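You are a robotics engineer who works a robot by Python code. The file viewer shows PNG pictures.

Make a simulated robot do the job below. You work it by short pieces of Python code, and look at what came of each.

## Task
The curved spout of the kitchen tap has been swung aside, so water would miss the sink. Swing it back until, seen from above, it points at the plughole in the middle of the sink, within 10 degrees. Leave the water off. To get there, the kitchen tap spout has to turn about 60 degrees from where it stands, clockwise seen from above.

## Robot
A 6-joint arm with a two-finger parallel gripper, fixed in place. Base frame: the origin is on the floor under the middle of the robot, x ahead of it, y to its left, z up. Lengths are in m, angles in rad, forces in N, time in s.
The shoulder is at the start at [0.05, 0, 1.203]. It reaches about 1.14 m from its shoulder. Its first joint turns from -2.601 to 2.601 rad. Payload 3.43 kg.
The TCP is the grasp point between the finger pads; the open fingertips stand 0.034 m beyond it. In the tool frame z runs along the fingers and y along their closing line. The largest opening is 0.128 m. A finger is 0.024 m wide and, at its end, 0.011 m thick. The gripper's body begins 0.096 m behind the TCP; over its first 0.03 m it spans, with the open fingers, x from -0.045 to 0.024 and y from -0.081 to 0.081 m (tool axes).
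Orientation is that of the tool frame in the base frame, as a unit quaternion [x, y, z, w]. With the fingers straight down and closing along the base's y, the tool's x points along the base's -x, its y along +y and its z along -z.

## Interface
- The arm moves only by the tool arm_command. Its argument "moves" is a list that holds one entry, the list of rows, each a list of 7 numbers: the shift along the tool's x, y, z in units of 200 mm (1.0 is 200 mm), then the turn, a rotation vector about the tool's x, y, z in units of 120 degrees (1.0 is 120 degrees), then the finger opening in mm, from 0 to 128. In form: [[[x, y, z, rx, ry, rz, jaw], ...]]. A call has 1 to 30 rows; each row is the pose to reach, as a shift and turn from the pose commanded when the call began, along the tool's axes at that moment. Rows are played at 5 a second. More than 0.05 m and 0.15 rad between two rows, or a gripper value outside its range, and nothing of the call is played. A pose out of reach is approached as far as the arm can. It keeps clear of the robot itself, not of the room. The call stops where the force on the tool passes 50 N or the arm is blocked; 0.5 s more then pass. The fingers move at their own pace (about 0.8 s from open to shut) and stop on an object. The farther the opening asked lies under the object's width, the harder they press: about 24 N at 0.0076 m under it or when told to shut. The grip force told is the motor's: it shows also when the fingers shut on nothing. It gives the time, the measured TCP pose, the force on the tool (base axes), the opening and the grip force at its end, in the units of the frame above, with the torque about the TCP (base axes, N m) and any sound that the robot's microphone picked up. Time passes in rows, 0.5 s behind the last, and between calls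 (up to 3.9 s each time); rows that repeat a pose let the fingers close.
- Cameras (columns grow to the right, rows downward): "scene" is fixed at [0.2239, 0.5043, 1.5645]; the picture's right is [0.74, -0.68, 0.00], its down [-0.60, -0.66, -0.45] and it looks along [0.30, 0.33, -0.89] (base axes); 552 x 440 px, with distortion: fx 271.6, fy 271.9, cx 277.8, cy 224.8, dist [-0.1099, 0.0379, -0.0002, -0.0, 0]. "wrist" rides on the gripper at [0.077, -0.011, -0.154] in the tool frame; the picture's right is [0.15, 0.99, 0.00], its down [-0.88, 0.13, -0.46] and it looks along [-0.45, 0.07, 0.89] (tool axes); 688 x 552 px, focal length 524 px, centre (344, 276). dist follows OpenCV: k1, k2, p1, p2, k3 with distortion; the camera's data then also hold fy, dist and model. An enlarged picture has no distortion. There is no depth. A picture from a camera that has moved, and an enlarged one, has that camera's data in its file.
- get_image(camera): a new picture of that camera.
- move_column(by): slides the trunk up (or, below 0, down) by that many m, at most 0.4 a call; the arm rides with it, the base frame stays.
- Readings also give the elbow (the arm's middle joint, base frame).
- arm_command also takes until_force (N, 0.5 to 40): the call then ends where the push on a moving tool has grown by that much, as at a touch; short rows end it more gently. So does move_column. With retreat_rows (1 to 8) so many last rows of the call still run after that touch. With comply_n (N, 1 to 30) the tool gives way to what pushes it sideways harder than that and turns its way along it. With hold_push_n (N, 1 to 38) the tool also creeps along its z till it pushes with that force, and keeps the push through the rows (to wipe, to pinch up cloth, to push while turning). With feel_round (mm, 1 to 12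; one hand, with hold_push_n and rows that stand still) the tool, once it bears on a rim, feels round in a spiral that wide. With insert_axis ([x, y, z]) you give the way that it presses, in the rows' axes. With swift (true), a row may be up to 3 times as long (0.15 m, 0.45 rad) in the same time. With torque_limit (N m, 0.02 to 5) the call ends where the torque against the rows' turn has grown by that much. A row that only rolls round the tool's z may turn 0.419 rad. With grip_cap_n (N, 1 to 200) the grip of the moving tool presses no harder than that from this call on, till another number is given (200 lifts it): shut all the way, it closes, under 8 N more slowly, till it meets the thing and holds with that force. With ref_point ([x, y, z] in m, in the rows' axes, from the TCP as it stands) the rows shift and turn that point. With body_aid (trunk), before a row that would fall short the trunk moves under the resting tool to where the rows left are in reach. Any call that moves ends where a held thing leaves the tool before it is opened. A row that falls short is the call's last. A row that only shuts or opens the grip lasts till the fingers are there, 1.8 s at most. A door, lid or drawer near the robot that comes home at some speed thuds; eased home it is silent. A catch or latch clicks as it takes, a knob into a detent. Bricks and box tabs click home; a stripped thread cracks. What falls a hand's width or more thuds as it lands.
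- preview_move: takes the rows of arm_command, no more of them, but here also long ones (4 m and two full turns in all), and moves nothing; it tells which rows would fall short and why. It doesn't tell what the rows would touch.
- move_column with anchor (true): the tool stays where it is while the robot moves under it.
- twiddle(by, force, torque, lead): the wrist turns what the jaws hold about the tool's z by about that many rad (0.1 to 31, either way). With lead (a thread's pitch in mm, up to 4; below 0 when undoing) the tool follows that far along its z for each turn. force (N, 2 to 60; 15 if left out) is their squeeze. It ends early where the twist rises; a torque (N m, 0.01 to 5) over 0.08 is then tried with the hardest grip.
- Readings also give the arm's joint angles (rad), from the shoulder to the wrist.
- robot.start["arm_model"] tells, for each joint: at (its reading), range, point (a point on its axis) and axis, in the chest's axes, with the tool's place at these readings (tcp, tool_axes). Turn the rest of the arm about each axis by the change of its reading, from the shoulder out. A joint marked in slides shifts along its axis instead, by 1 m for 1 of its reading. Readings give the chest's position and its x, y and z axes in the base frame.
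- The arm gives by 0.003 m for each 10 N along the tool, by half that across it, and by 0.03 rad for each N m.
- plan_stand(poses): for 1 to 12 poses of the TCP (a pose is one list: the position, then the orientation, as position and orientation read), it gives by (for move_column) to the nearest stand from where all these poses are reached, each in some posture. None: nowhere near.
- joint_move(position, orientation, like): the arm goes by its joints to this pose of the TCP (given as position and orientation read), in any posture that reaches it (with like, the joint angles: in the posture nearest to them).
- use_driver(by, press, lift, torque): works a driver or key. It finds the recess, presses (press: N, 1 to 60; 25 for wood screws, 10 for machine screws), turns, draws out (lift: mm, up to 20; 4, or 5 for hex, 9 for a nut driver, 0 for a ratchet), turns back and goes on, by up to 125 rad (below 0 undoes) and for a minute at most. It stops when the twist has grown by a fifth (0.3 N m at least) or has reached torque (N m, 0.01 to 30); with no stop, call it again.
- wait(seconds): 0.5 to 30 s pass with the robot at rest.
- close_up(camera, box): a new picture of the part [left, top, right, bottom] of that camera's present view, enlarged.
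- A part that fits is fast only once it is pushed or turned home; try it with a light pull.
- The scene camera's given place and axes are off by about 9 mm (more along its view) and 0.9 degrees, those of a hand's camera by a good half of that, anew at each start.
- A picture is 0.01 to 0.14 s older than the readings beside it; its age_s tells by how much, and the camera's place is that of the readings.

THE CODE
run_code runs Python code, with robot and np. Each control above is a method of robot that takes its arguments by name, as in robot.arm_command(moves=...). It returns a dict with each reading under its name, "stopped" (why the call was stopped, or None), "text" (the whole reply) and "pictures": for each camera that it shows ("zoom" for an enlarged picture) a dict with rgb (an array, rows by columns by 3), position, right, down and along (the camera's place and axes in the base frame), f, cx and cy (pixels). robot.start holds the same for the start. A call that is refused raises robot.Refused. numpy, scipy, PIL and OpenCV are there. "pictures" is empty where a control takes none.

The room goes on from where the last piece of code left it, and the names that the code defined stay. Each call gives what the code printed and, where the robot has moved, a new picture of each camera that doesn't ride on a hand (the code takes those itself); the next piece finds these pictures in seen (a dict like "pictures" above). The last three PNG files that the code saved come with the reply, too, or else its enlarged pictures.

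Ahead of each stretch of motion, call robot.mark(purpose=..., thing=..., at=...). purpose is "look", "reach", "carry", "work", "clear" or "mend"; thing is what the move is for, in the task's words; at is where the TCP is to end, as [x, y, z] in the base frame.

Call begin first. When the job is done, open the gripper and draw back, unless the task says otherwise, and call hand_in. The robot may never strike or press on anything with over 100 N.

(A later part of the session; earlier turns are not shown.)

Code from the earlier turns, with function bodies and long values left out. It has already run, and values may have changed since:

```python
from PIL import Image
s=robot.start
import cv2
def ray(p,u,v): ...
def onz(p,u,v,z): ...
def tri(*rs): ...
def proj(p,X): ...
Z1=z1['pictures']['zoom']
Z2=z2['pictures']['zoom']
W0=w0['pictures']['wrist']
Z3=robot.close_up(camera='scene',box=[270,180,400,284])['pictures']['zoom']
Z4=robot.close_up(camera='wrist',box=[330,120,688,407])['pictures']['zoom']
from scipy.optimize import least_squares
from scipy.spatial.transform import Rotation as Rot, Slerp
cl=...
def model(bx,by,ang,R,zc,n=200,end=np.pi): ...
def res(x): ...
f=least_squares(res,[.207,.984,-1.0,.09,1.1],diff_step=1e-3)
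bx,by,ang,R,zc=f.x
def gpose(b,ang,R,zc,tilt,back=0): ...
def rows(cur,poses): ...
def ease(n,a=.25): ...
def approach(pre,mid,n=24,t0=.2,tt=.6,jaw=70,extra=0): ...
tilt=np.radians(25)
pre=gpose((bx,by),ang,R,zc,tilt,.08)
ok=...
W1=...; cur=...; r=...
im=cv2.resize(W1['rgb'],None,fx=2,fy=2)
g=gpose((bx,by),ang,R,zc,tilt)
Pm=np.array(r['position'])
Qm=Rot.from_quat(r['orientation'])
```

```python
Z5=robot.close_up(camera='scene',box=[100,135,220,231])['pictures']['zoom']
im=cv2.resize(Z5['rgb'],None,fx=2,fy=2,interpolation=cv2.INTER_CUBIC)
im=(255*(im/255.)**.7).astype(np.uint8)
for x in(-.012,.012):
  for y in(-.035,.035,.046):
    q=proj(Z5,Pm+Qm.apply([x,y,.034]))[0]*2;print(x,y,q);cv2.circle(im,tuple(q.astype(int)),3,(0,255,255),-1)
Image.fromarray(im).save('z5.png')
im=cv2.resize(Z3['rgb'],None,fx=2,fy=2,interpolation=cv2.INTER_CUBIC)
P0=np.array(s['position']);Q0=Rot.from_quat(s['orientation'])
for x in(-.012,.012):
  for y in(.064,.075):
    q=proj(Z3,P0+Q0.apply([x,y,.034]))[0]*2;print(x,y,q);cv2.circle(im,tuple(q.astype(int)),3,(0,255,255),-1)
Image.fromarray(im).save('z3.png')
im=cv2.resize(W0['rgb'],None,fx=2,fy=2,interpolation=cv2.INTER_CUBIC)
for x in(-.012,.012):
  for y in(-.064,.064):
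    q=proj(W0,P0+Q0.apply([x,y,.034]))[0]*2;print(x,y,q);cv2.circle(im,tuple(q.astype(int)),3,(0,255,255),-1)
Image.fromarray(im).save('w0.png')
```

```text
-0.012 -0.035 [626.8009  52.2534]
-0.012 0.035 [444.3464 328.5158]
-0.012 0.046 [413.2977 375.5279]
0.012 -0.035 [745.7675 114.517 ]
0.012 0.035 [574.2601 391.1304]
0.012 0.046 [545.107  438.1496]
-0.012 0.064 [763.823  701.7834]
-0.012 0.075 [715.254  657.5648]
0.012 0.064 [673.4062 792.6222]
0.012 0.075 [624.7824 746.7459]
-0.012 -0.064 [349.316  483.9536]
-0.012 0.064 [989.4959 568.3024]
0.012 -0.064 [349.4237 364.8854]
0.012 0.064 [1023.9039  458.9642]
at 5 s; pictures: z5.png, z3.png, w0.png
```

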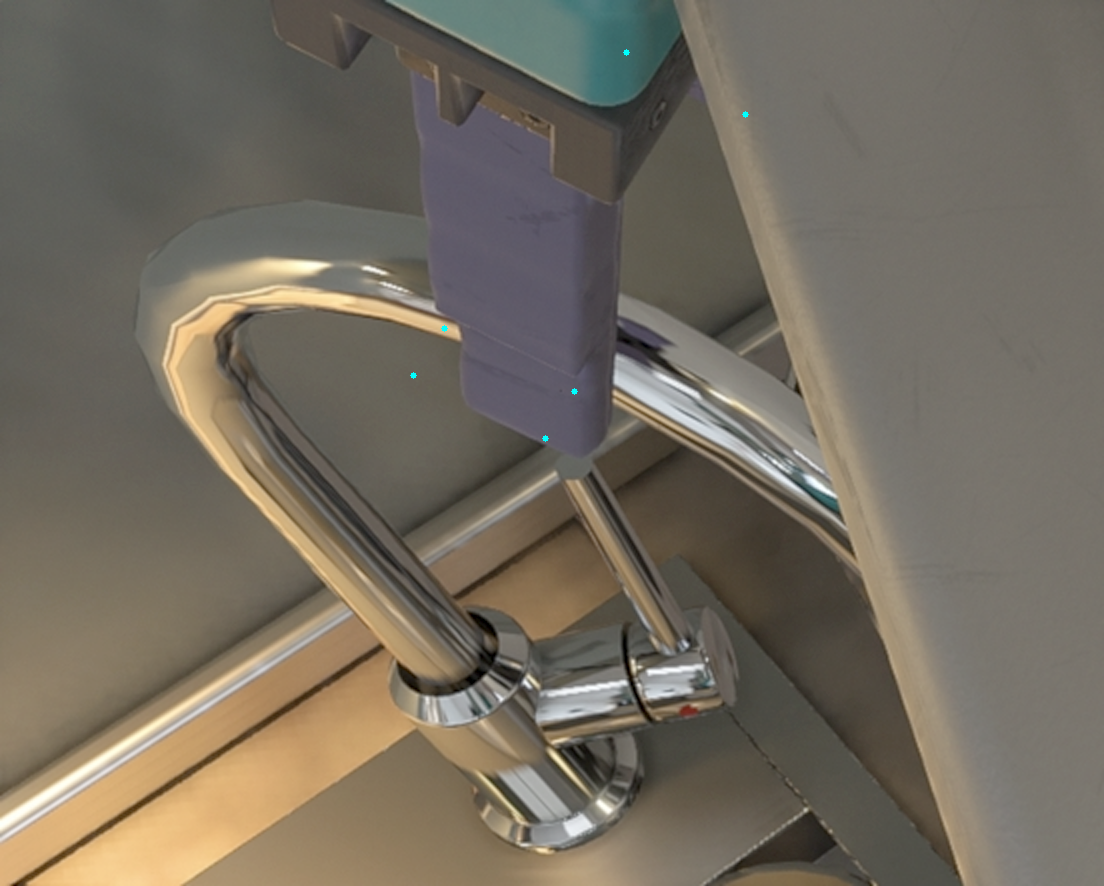

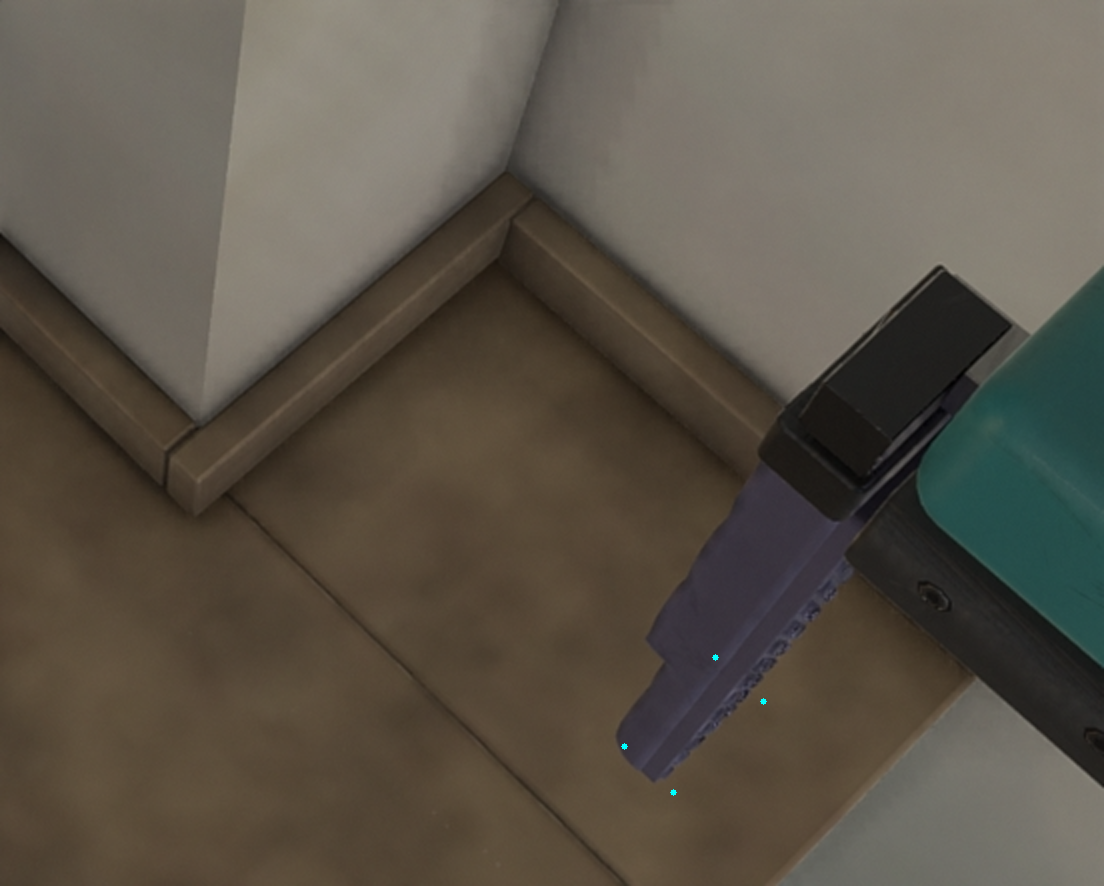

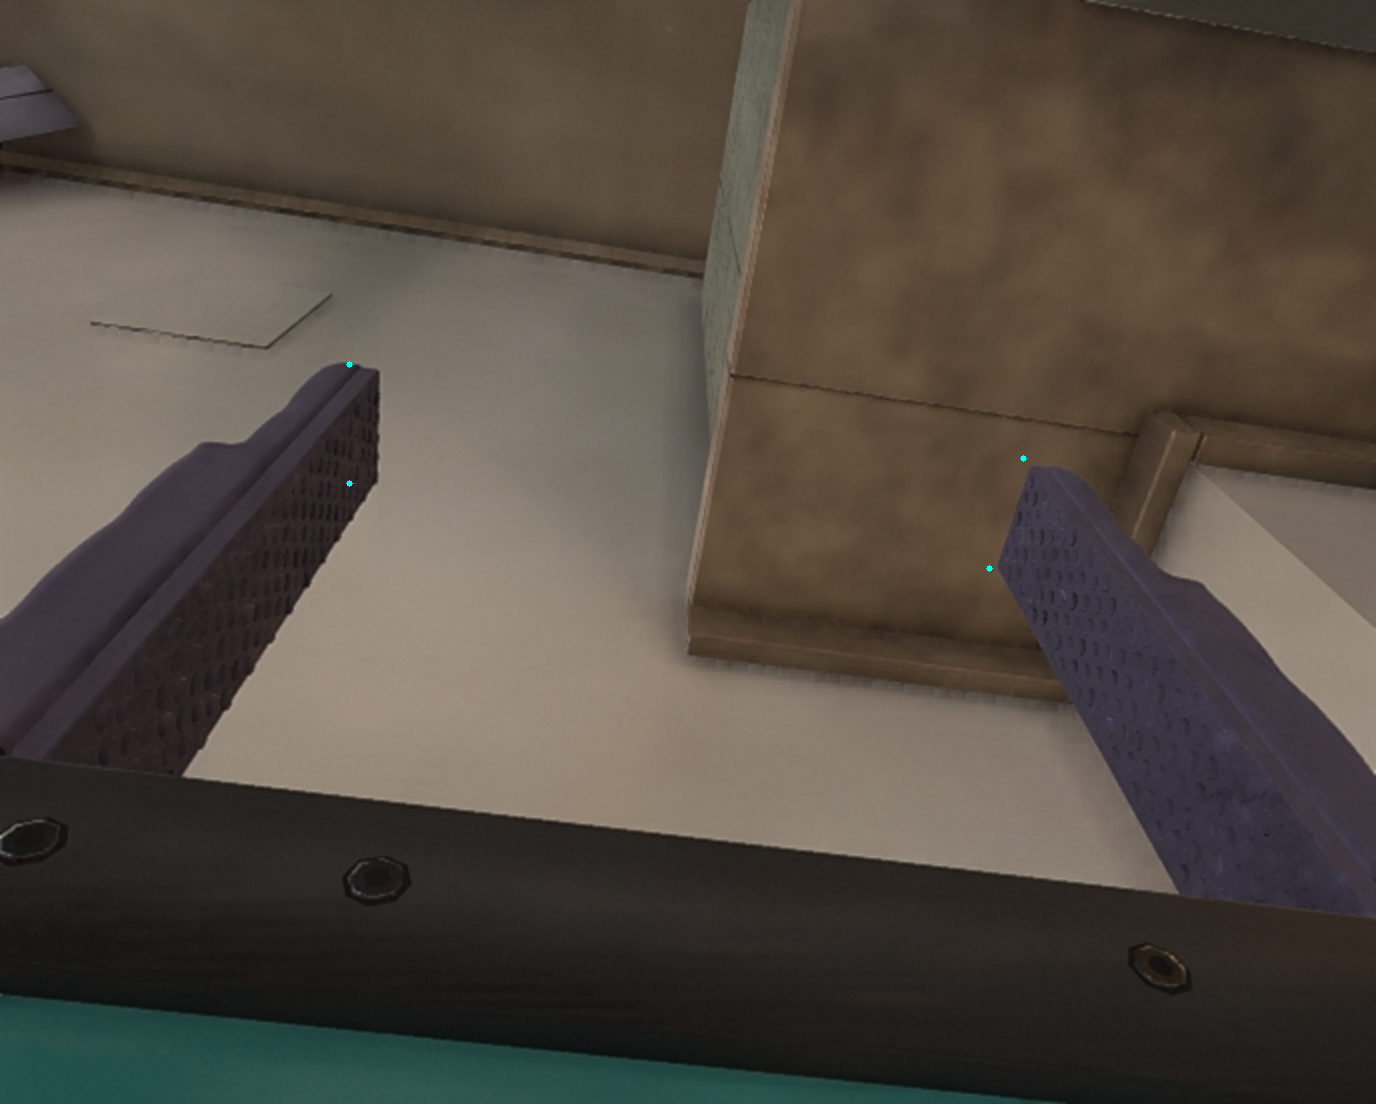

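```python
def adj(p,e):
    M=np.c_[p['right'],p['down'],p['along']];q=dict(p)
    q['position']=np.array(p['position'])+M@e[:3];M2=M@Rot.from_rotvec(e[3:]).as_matrix()
    q['right'],q['down'],q['along']=M2.T;return q
shared=[(Z3,(114.5,246),Z4,(459,188)),(Z3,(100,212.5),Z4,(513,215)),(Z1,(237,193),W1,(299,161)),(Z1,(398.5,78),W1,(56.5,34)),(Z2,(115,258),W1,(571.5,215.5)),(Z2,(91,214),W1,(492.5,262.5))]
wcl=np.array([(736,10),(724,150),(707,300),(691,400),(678,500),(662,595)])/2
def segd(P,c):
    a=P[:-1];v=P[1:]-a;t=np.clip(((c-a)*v).sum(1)/np.maximum((v*v).sum(1),1e-12),0,1);return np.min(np.linalg.norm(a+v*t[:,None]-c,axis=1))
def res2(x):
    es,ew,m,h=x[:6],x[6:12],x[12:17],x[17]
    o=[es/np.array([.005,.005,.009,.009,.009,.009]),ew/np.array([.003,.003,.005,.005,.005,.005])]
    for (a,b),uv in [((-.0115,-.064),(378,482)),((.0115,-.064),(378,370)),((-.0115,.064),(999,566)),((.0115,.064),(1031,466))]:
        o.append((proj(adj(W0,ew),P0+Q0.apply([a,b,.034]))[0]*2-uv)/6)
    for (a,b),uv in [((.0115,-.035),(529,392)),((.0115,.035),(890,447)),((-.0115,.035),(865,548))]:
        o.append((proj(adj(W1,ew),Pm+Qm.apply([a,b,.034]))[0]*2-uv)/6)
    o.append((proj(adj(Z5,es),Pm+Qm.apply([0,.044,.033]))[0]*2-(525,432))/10)
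    o.append((proj(adj(Z3,es),P0+Q0.apply([.0115,.064,.034]))[0]*2-(655,782))/8)
    for i,(A,a,B,b) in enumerate(shared):
        r1=ray(adj(A,es),*a);r2=ray(adj(B,ew),*b);X,_=tri(r1,r2);nn=np.cross(r1[1],r2[1])
        o.append([(r1[0]-r2[0])@nn/np.linalg.norm(nn)/.002])
        if i in(4,5):o.append([(X[2]-h-.002)/.004])
        if i==0:o.append([(X[2]-h)/.012])
    M=model(*m,end=3.5,n=80);P=proj(adj(Z1,es),M)
    o.append([segd(P,c)/1.5 for c in cl[:-2]]);o.append((proj(adj(Z1,es),[m[0],m[1],h+.004])[0]-[231,316])/1.5)
    P=proj(adj(W1,ew),M[125:]);o.append([segd(P,c)/1.5 for c in wcl])
    return np.concatenate(o)
f2=least_squares(res2,np.r_[np.zeros(12),f.x,.9],x_scale=.01)
print(f2.x,np.degrees(f2.x[14]),f2.cost);print(np.sqrt(np.diag(np.linalg.inv(f2.jac.T@f2.jac))));print(f2.fun)
es,ew,m,h=f2.x[:6],f2.x[6:12],f2.x[12:17],f2.x[17]
C=np.array([onz(adj(Z2,es),*q,h) for q in [(275,147),(375,268),(207,426),(115,258)]]);print(C,C.mean(0),np.degrees(np.arctan2(*(C.mean(0)[:2]-m[:2])[::-1])))
for dz in(.12,.16,.2):
    X=onz(adj(Z2,es),271,272,h-dz);print(X,np.degrees(np.arctan2(X[1]-m[1],X[0]-m[0])))
g=gpose(m[:2],m[2],m[3],m[4],tilt);print(g[0],cur[1].inv().apply(g[0]-cur[0]))
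```

```text
[ 0.0009 -0.0033 -0.0147 -0.0048 -0.0028  0.0058 -0.0035  0.0007 -0.0047
 -0.0015 -0.0009  0.0008  0.2044  0.99   -1.0326  0.0946  1.0978  0.8982] -59.16079715804202 14.925651517843233
[0.0023 0.0021 0.0026 0.0037 0.004  0.0037 0.0009 0.0009 0.0016 0.0035
 0.0035 0.0033 0.002  0.0031 0.0064 0.0014 0.0036 0.0055]
[ 0.1764 -0.6638 -1.6383 -0.5281 -0.307   0.6463 -1.1771  0.224  -0.9408
 -0.2945 -0.1724  0.1569 -0.3807 -0.5802 -0.1641 -0.4943  0.4486 -0.8684
  0.5709 -1.3065 -0.2589  1.2644 -0.3395  0.4639 -0.5489  0.974  -0.2044
 -0.8456  0.1666 -0.2369  0.7586 -0.5633  0.1714  0.7237  0.7375  0.4577
  0.5959 -1.2715 -0.1883  0.1591  0.2086  0.8036  0.695   0.184   0.2774
  0.371   0.5322  0.4459  0.9601  1.3098  0.8149  1.3878  1.0382 -1.0823
  0.7834  0.4172  0.2281  0.3898  0.4343  0.9071]
[[ 0.2587  0.9214  0.8982]
 [ 0.2529  0.5856  0.8982]
 [-0.0956  0.5878  0.8982]
 [-0.0959  0.9321  0.8982]] [0.0801 0.7567 0.8982] -118.06607809363655
[0.0864 0.748  0.7782] -116.0023781676063
[0.0796 0.7603 0.7382] -118.52324640877666
[0.0728 0.7726 0.6982] -121.19484288976018
[0.2734 0.8744 1.1836] [-0.0089 -0.0018  0.0789]
at 5 s; pictures: none, as the robot has not moved
```

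```python
def line(a,b,n,j0,j1):
    sl=Slerp([0,1],Rot.concatenate([a[1],b[1]]))
    return [(a[0]+(b[0]-a[0])*t,sl(min(t,1)),j0+(j1-j0)*t) for t in ease(n,.3)]
path=line(cur,g,6,70,50)+[(*g,0)]
robot.mark(purpose='reach',thing='kitchen tap spout',at=g[0].tolist())
r=robot.arm_command(moves=[rows(cur,path)],grip_cap_n=18);print(r['text'])
cur=g
W2=robot.get_image(camera='wrist')['pictures']['wrist'];Image.fromarray(W2['rgb']).save('w2.png')
```

```text
time: 8.0
position: [0.2713, 0.8739, 1.1868]
orientation: [0.85, -0.479, -0.19, -0.107]
ft_force: [-0.7, -0.2, 0.8]
torque: [0.03, -0.03, 0.12]
grip_width: 0.023
finger_force: 16.2
joint angles: [-1.23, 1.813, 0.0, 0.337, 0.335, -1.525, -0.848]
elbow: [0.2956, 0.6929, 1.3848]
joints allow a turn about the tool's z of: [3.84, -2.094]
trunk travel left (down, up): [-0.678, 0.032]
chest position: [0.0009, -0.0001, 1.2022]
chest axes: [[1.0, 0.0, 0.0002], [0.0, 1.0, 0.0], [-0.0002, 0.0, 1.0]]
at 8 s; pictures: scene, w2.png
```

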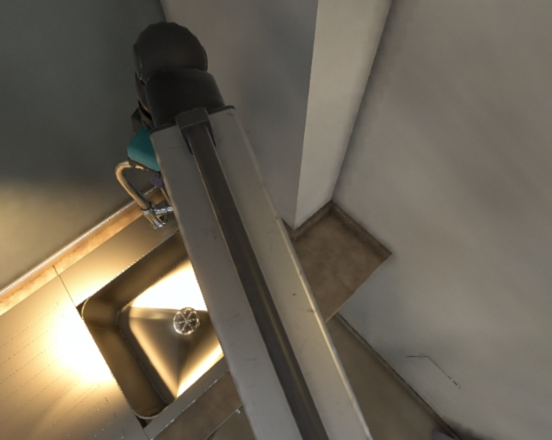

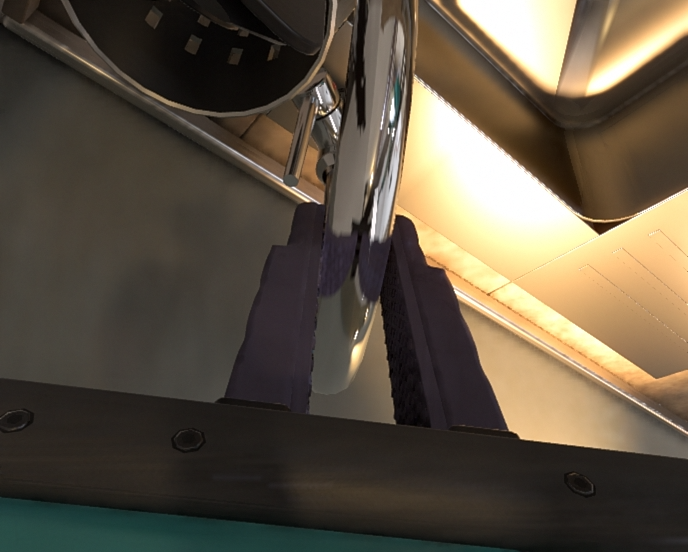

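```python
turn=np.radians(58.7)
path=[(*gpose(m[:2],m[2]-turn*t,m[3],m[4],tilt),0) for t in ease(18)]
rw=rows(cur,path);t=robot.preview_move(moves=[rw])['text'];print(t)
if t.startswith('every'):
    robot.mark(purpose='work',thing='kitchen tap spout',at=path[-1][0].tolist())
    r=robot.arm_command(moves=[rw]);print(r['text'],r['stopped'],path[-1][0])
    cur=path[-1][:2]
    W3=robot.get_image(camera='wrist')['pictures']['wrist'];Image.fromarray(W3['rgb']).save('w3.png')
    Z6=robot.close_up(camera='scene',box=[20,140,290,356])['pictures']['zoom']
    im=cv2.resize(Z6['rgb'],None,fx=2,fy=2,interpolation=cv2.INTER_CUBIC)
    for p in proj(adj(Z6,es),model(m[0],m[1],np.radians(-118.2),m[3],m[4]))[::8]: cv2.circle(im,tuple((p*2).astype(int)),2,(255,0,0),-1)
    Image.fromarray(im).save('z6.png')
```

```text
every row is in reach
time: 11.9
position: [0.1405, 0.8696, 1.1862]
orientation: [-0.506, 0.835, 0.112, 0.184]
ft_force: [-4.2, -5.1, 0.2]
torque: [-0.22, -0.12, 0.23]
grip_width: 0.023
finger_force: 16.0
joint angles: [-1.517, 1.829, 0.0, 0.286, -0.176, -1.433, 0.415]
elbow: [0.0846, 0.6805, 1.383]
joints allow a turn about the tool's z of: [2.443, -3.316]
trunk travel left (down, up): [-0.678, 0.032]
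chest position: [0.0004, -0.0005, 1.2022]
chest axes: [[1.0, 0.0, 0.0007], [0.0, 1.0, 0.0004], [-0.0007, -0.0004, 1.0]] None [0.1415 0.871  1.1836]
at 12 s; pictures: scene, w3.png, z6.png
```

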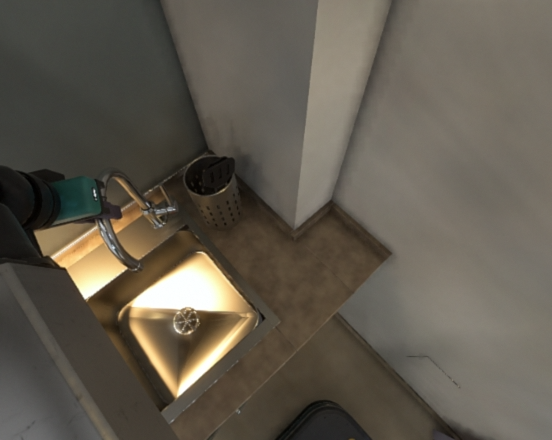

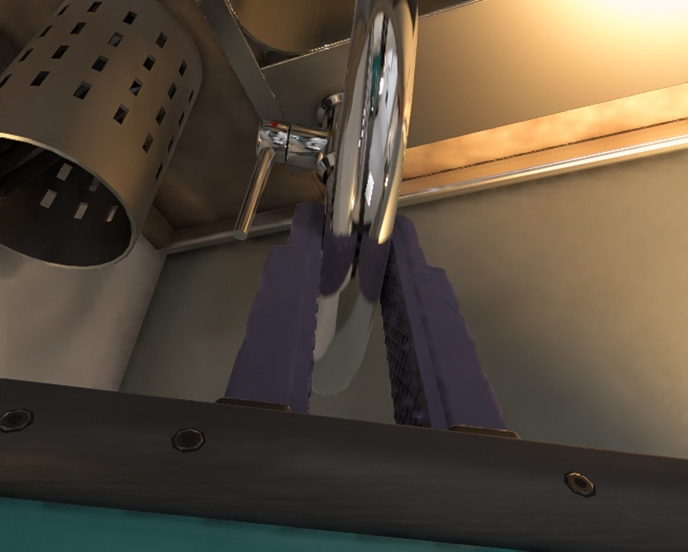

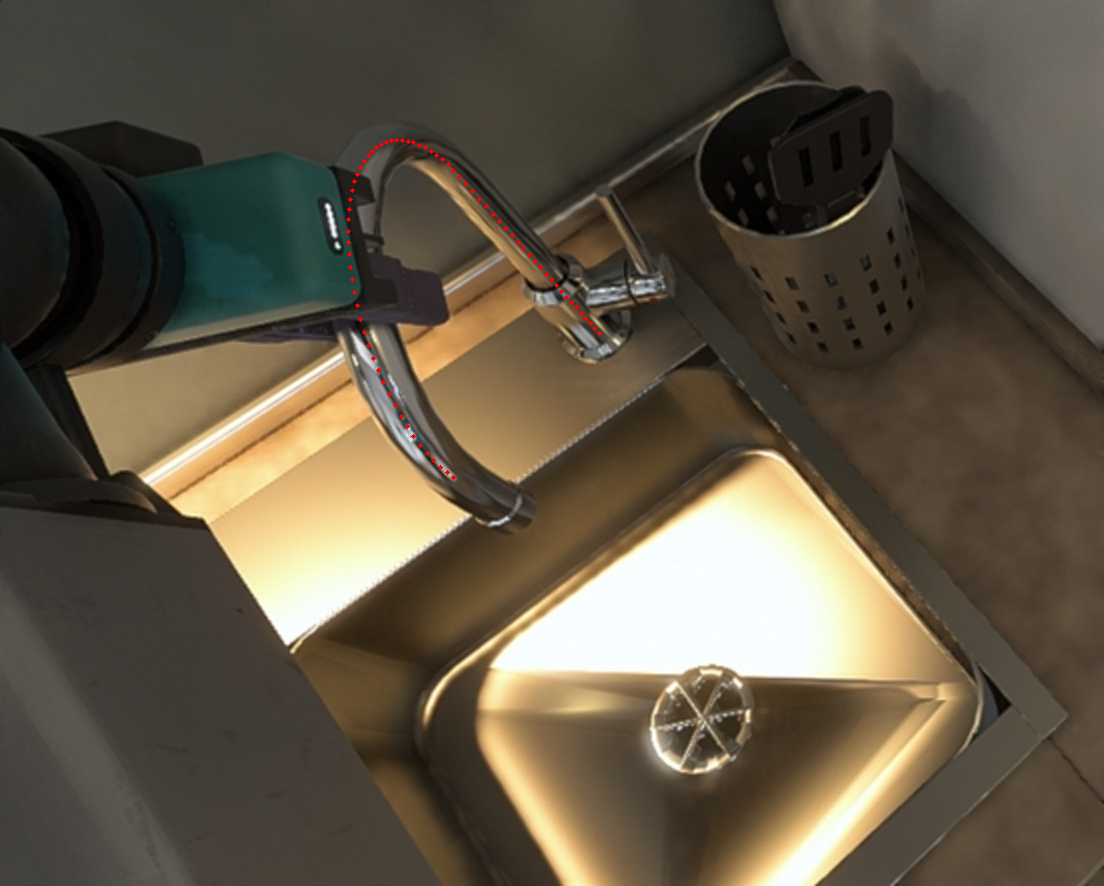

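```python
b1=cur[0]+cur[1].apply([0,0,-.10]);end=cur[0]+cur[1].apply([0,0,-.12])+[0,-.06,0]
path=[(*cur,90)]+[((1-t)**2*cur[0]+2*t*(1-t)*b1+t*t*end,cur[1],90+38*min(1,t)) for t in ease(8,.3)]
rw=rows(cur,path);t=robot.preview_move(moves=[rw])['text'];print(t)
if t.startswith('every'):
    robot.mark(purpose='clear',thing='kitchen tap spout',at=end.tolist())
    r=robot.arm_command(moves=[rw]);print(r['text'],r['stopped'])
    cur=path[-1][:2]
    W4=robot.get_image(camera='wrist')['pictures']['wrist']
    Z7=robot.close_up(camera='scene',box=[20,140,290,356])['pictures']['zoom']
    for P,e,nm in((W4,ew,'w4.png'),(Z7,es,'z7.png')):
        im=cv2.resize(P['rgb'],None,fx=2,fy=2,interpolation=cv2.INTER_CUBIC)
        for p in proj(adj(P,e),model(m[0],m[1],np.radians(-118.2),m[3],m[4]))[::8]: cv2.circle(im,tuple((p*2).astype(int)),2,(255,0,0),-1)
        Image.fromarray(im).save(nm)
    Z8=robot.close_up(camera='scene',box=[95,130,255,258])['pictures']['zoom']
    Image.fromarray(np.hstack([Z1['rgb'],Z8['rgb']])).save('cmp.png')
```

```text
every row is in reach
time: 15.7
position: [0.1189, 0.7667, 1.2931]
orientation: [-0.503, 0.836, 0.111, 0.187]
ft_force: [-0.6, -0.3, -0.6]
torque: [-0.03, -0.02, -0.02]
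grip_width: 0.1264
finger_force: 0.0
joint angles: [-1.543, 2.007, 0.0, 0.225, -0.192, -1.609, 0.412]
elbow: [0.0635, 0.5826, 1.474]
joints allow a turn about the tool's z of: [2.443, -3.316]
trunk travel left (down, up): [-0.678, 0.032]
chest position: [0.0009, 0.0, 1.2022]
chest axes: [[1.0, 0.0, 0.0002], [0.0, 1.0, -0.0001], [-0.0002, 0.0001, 1.0]] None
at 16 s; pictures: scene, w4.png, z7.png, cmp.png
```

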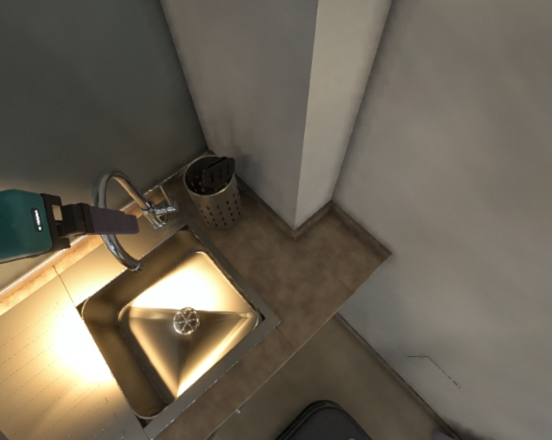

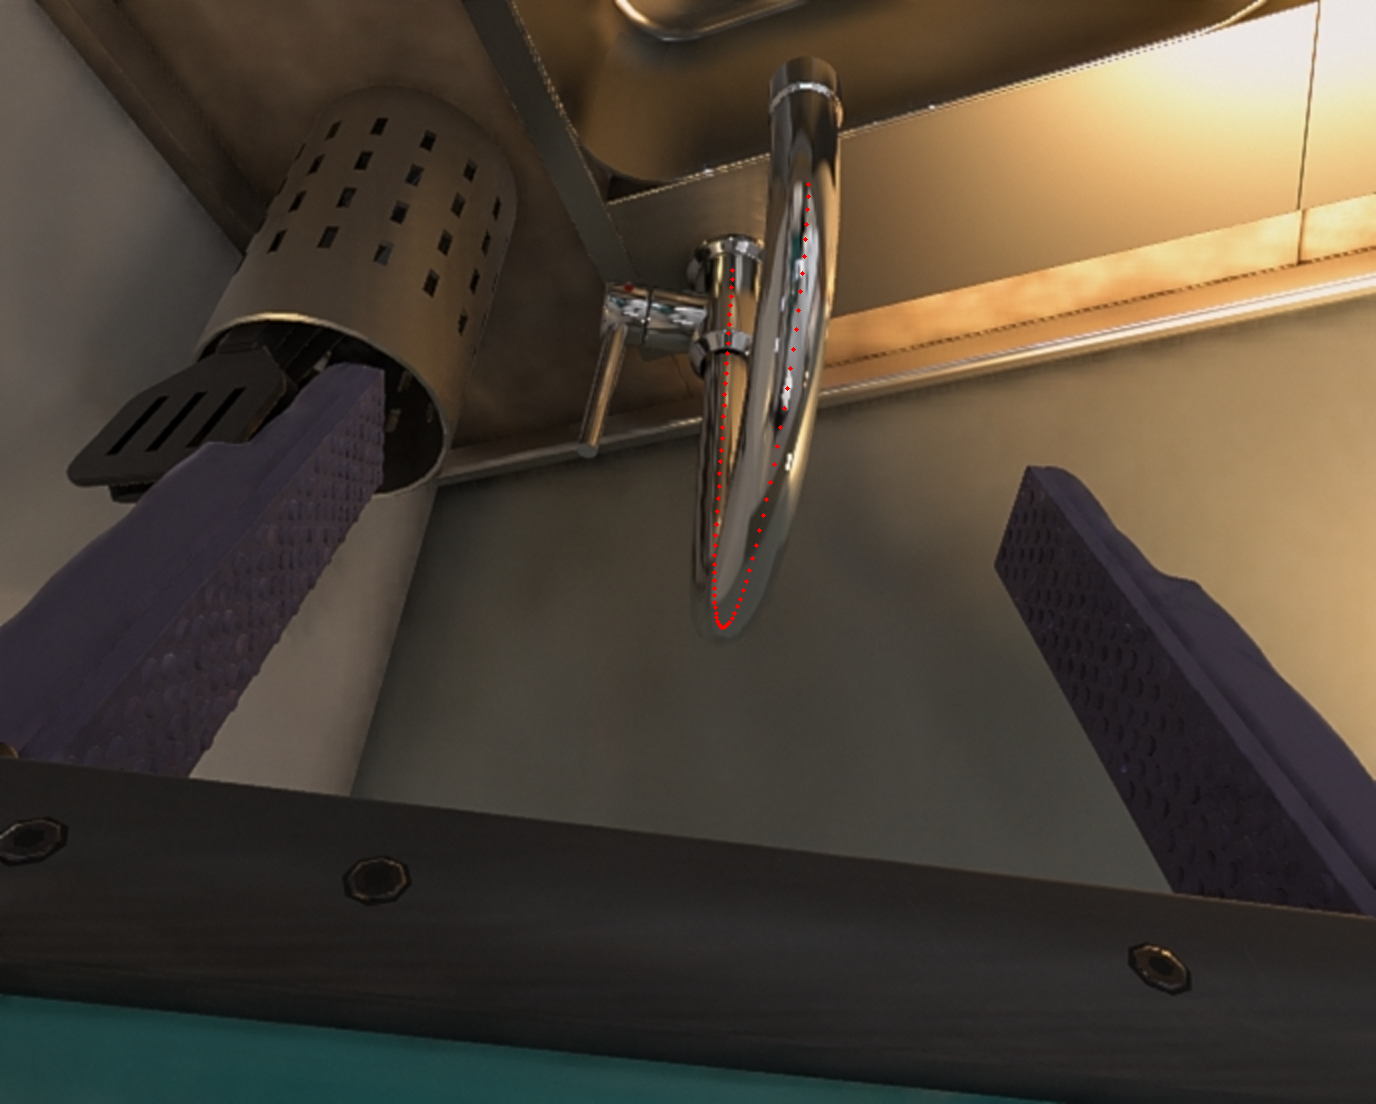

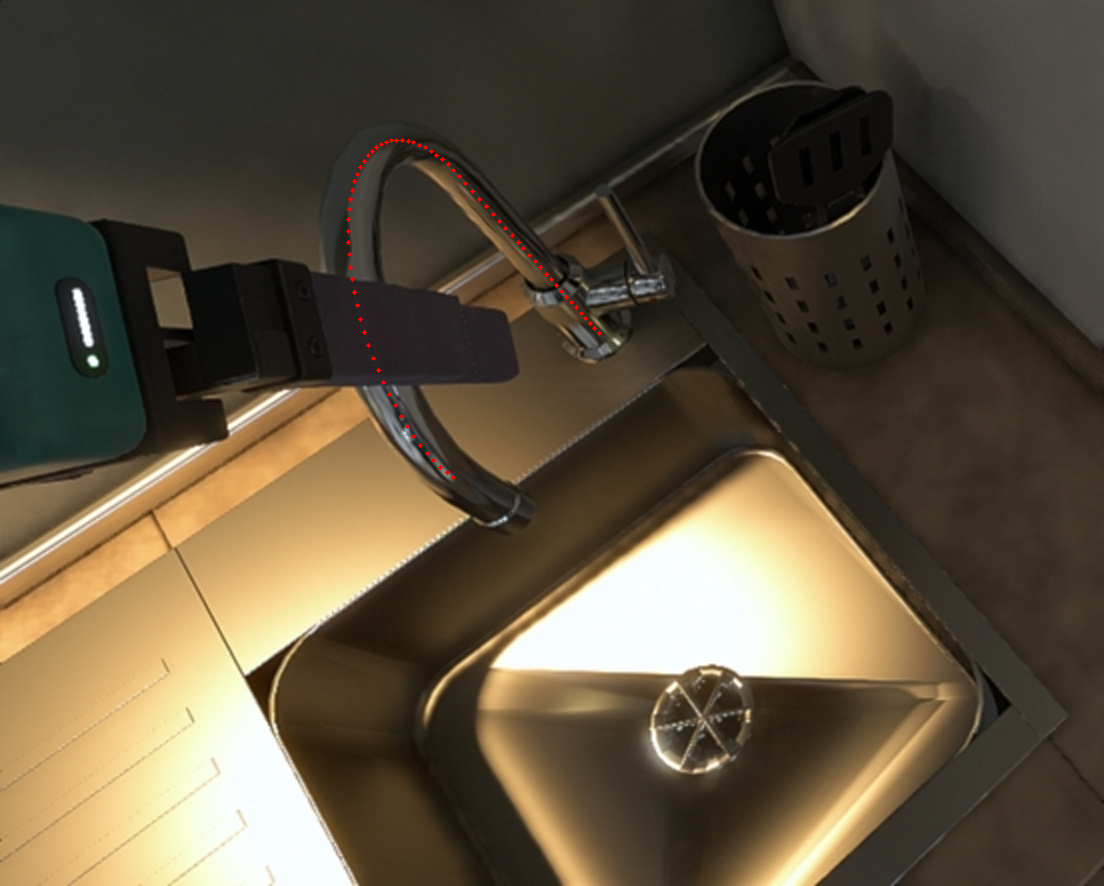

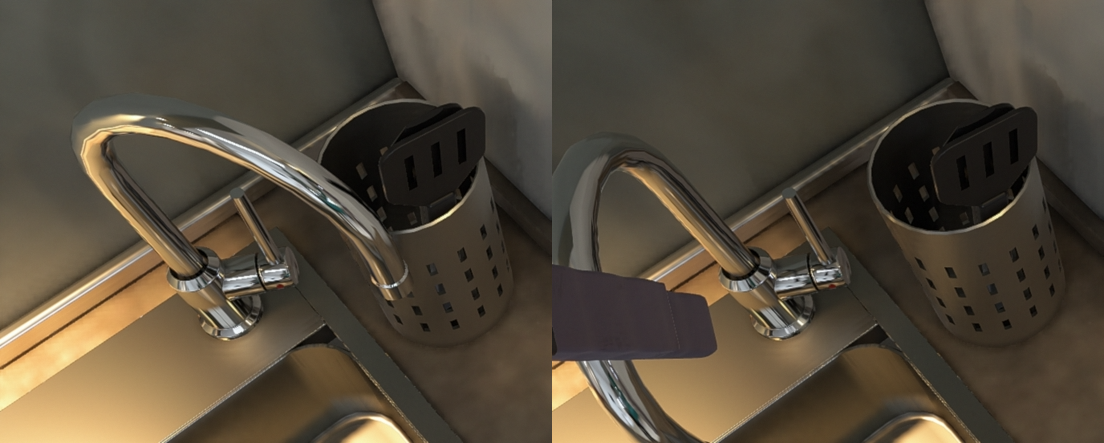

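Request:
hand_in()

```text
Handed in.
```

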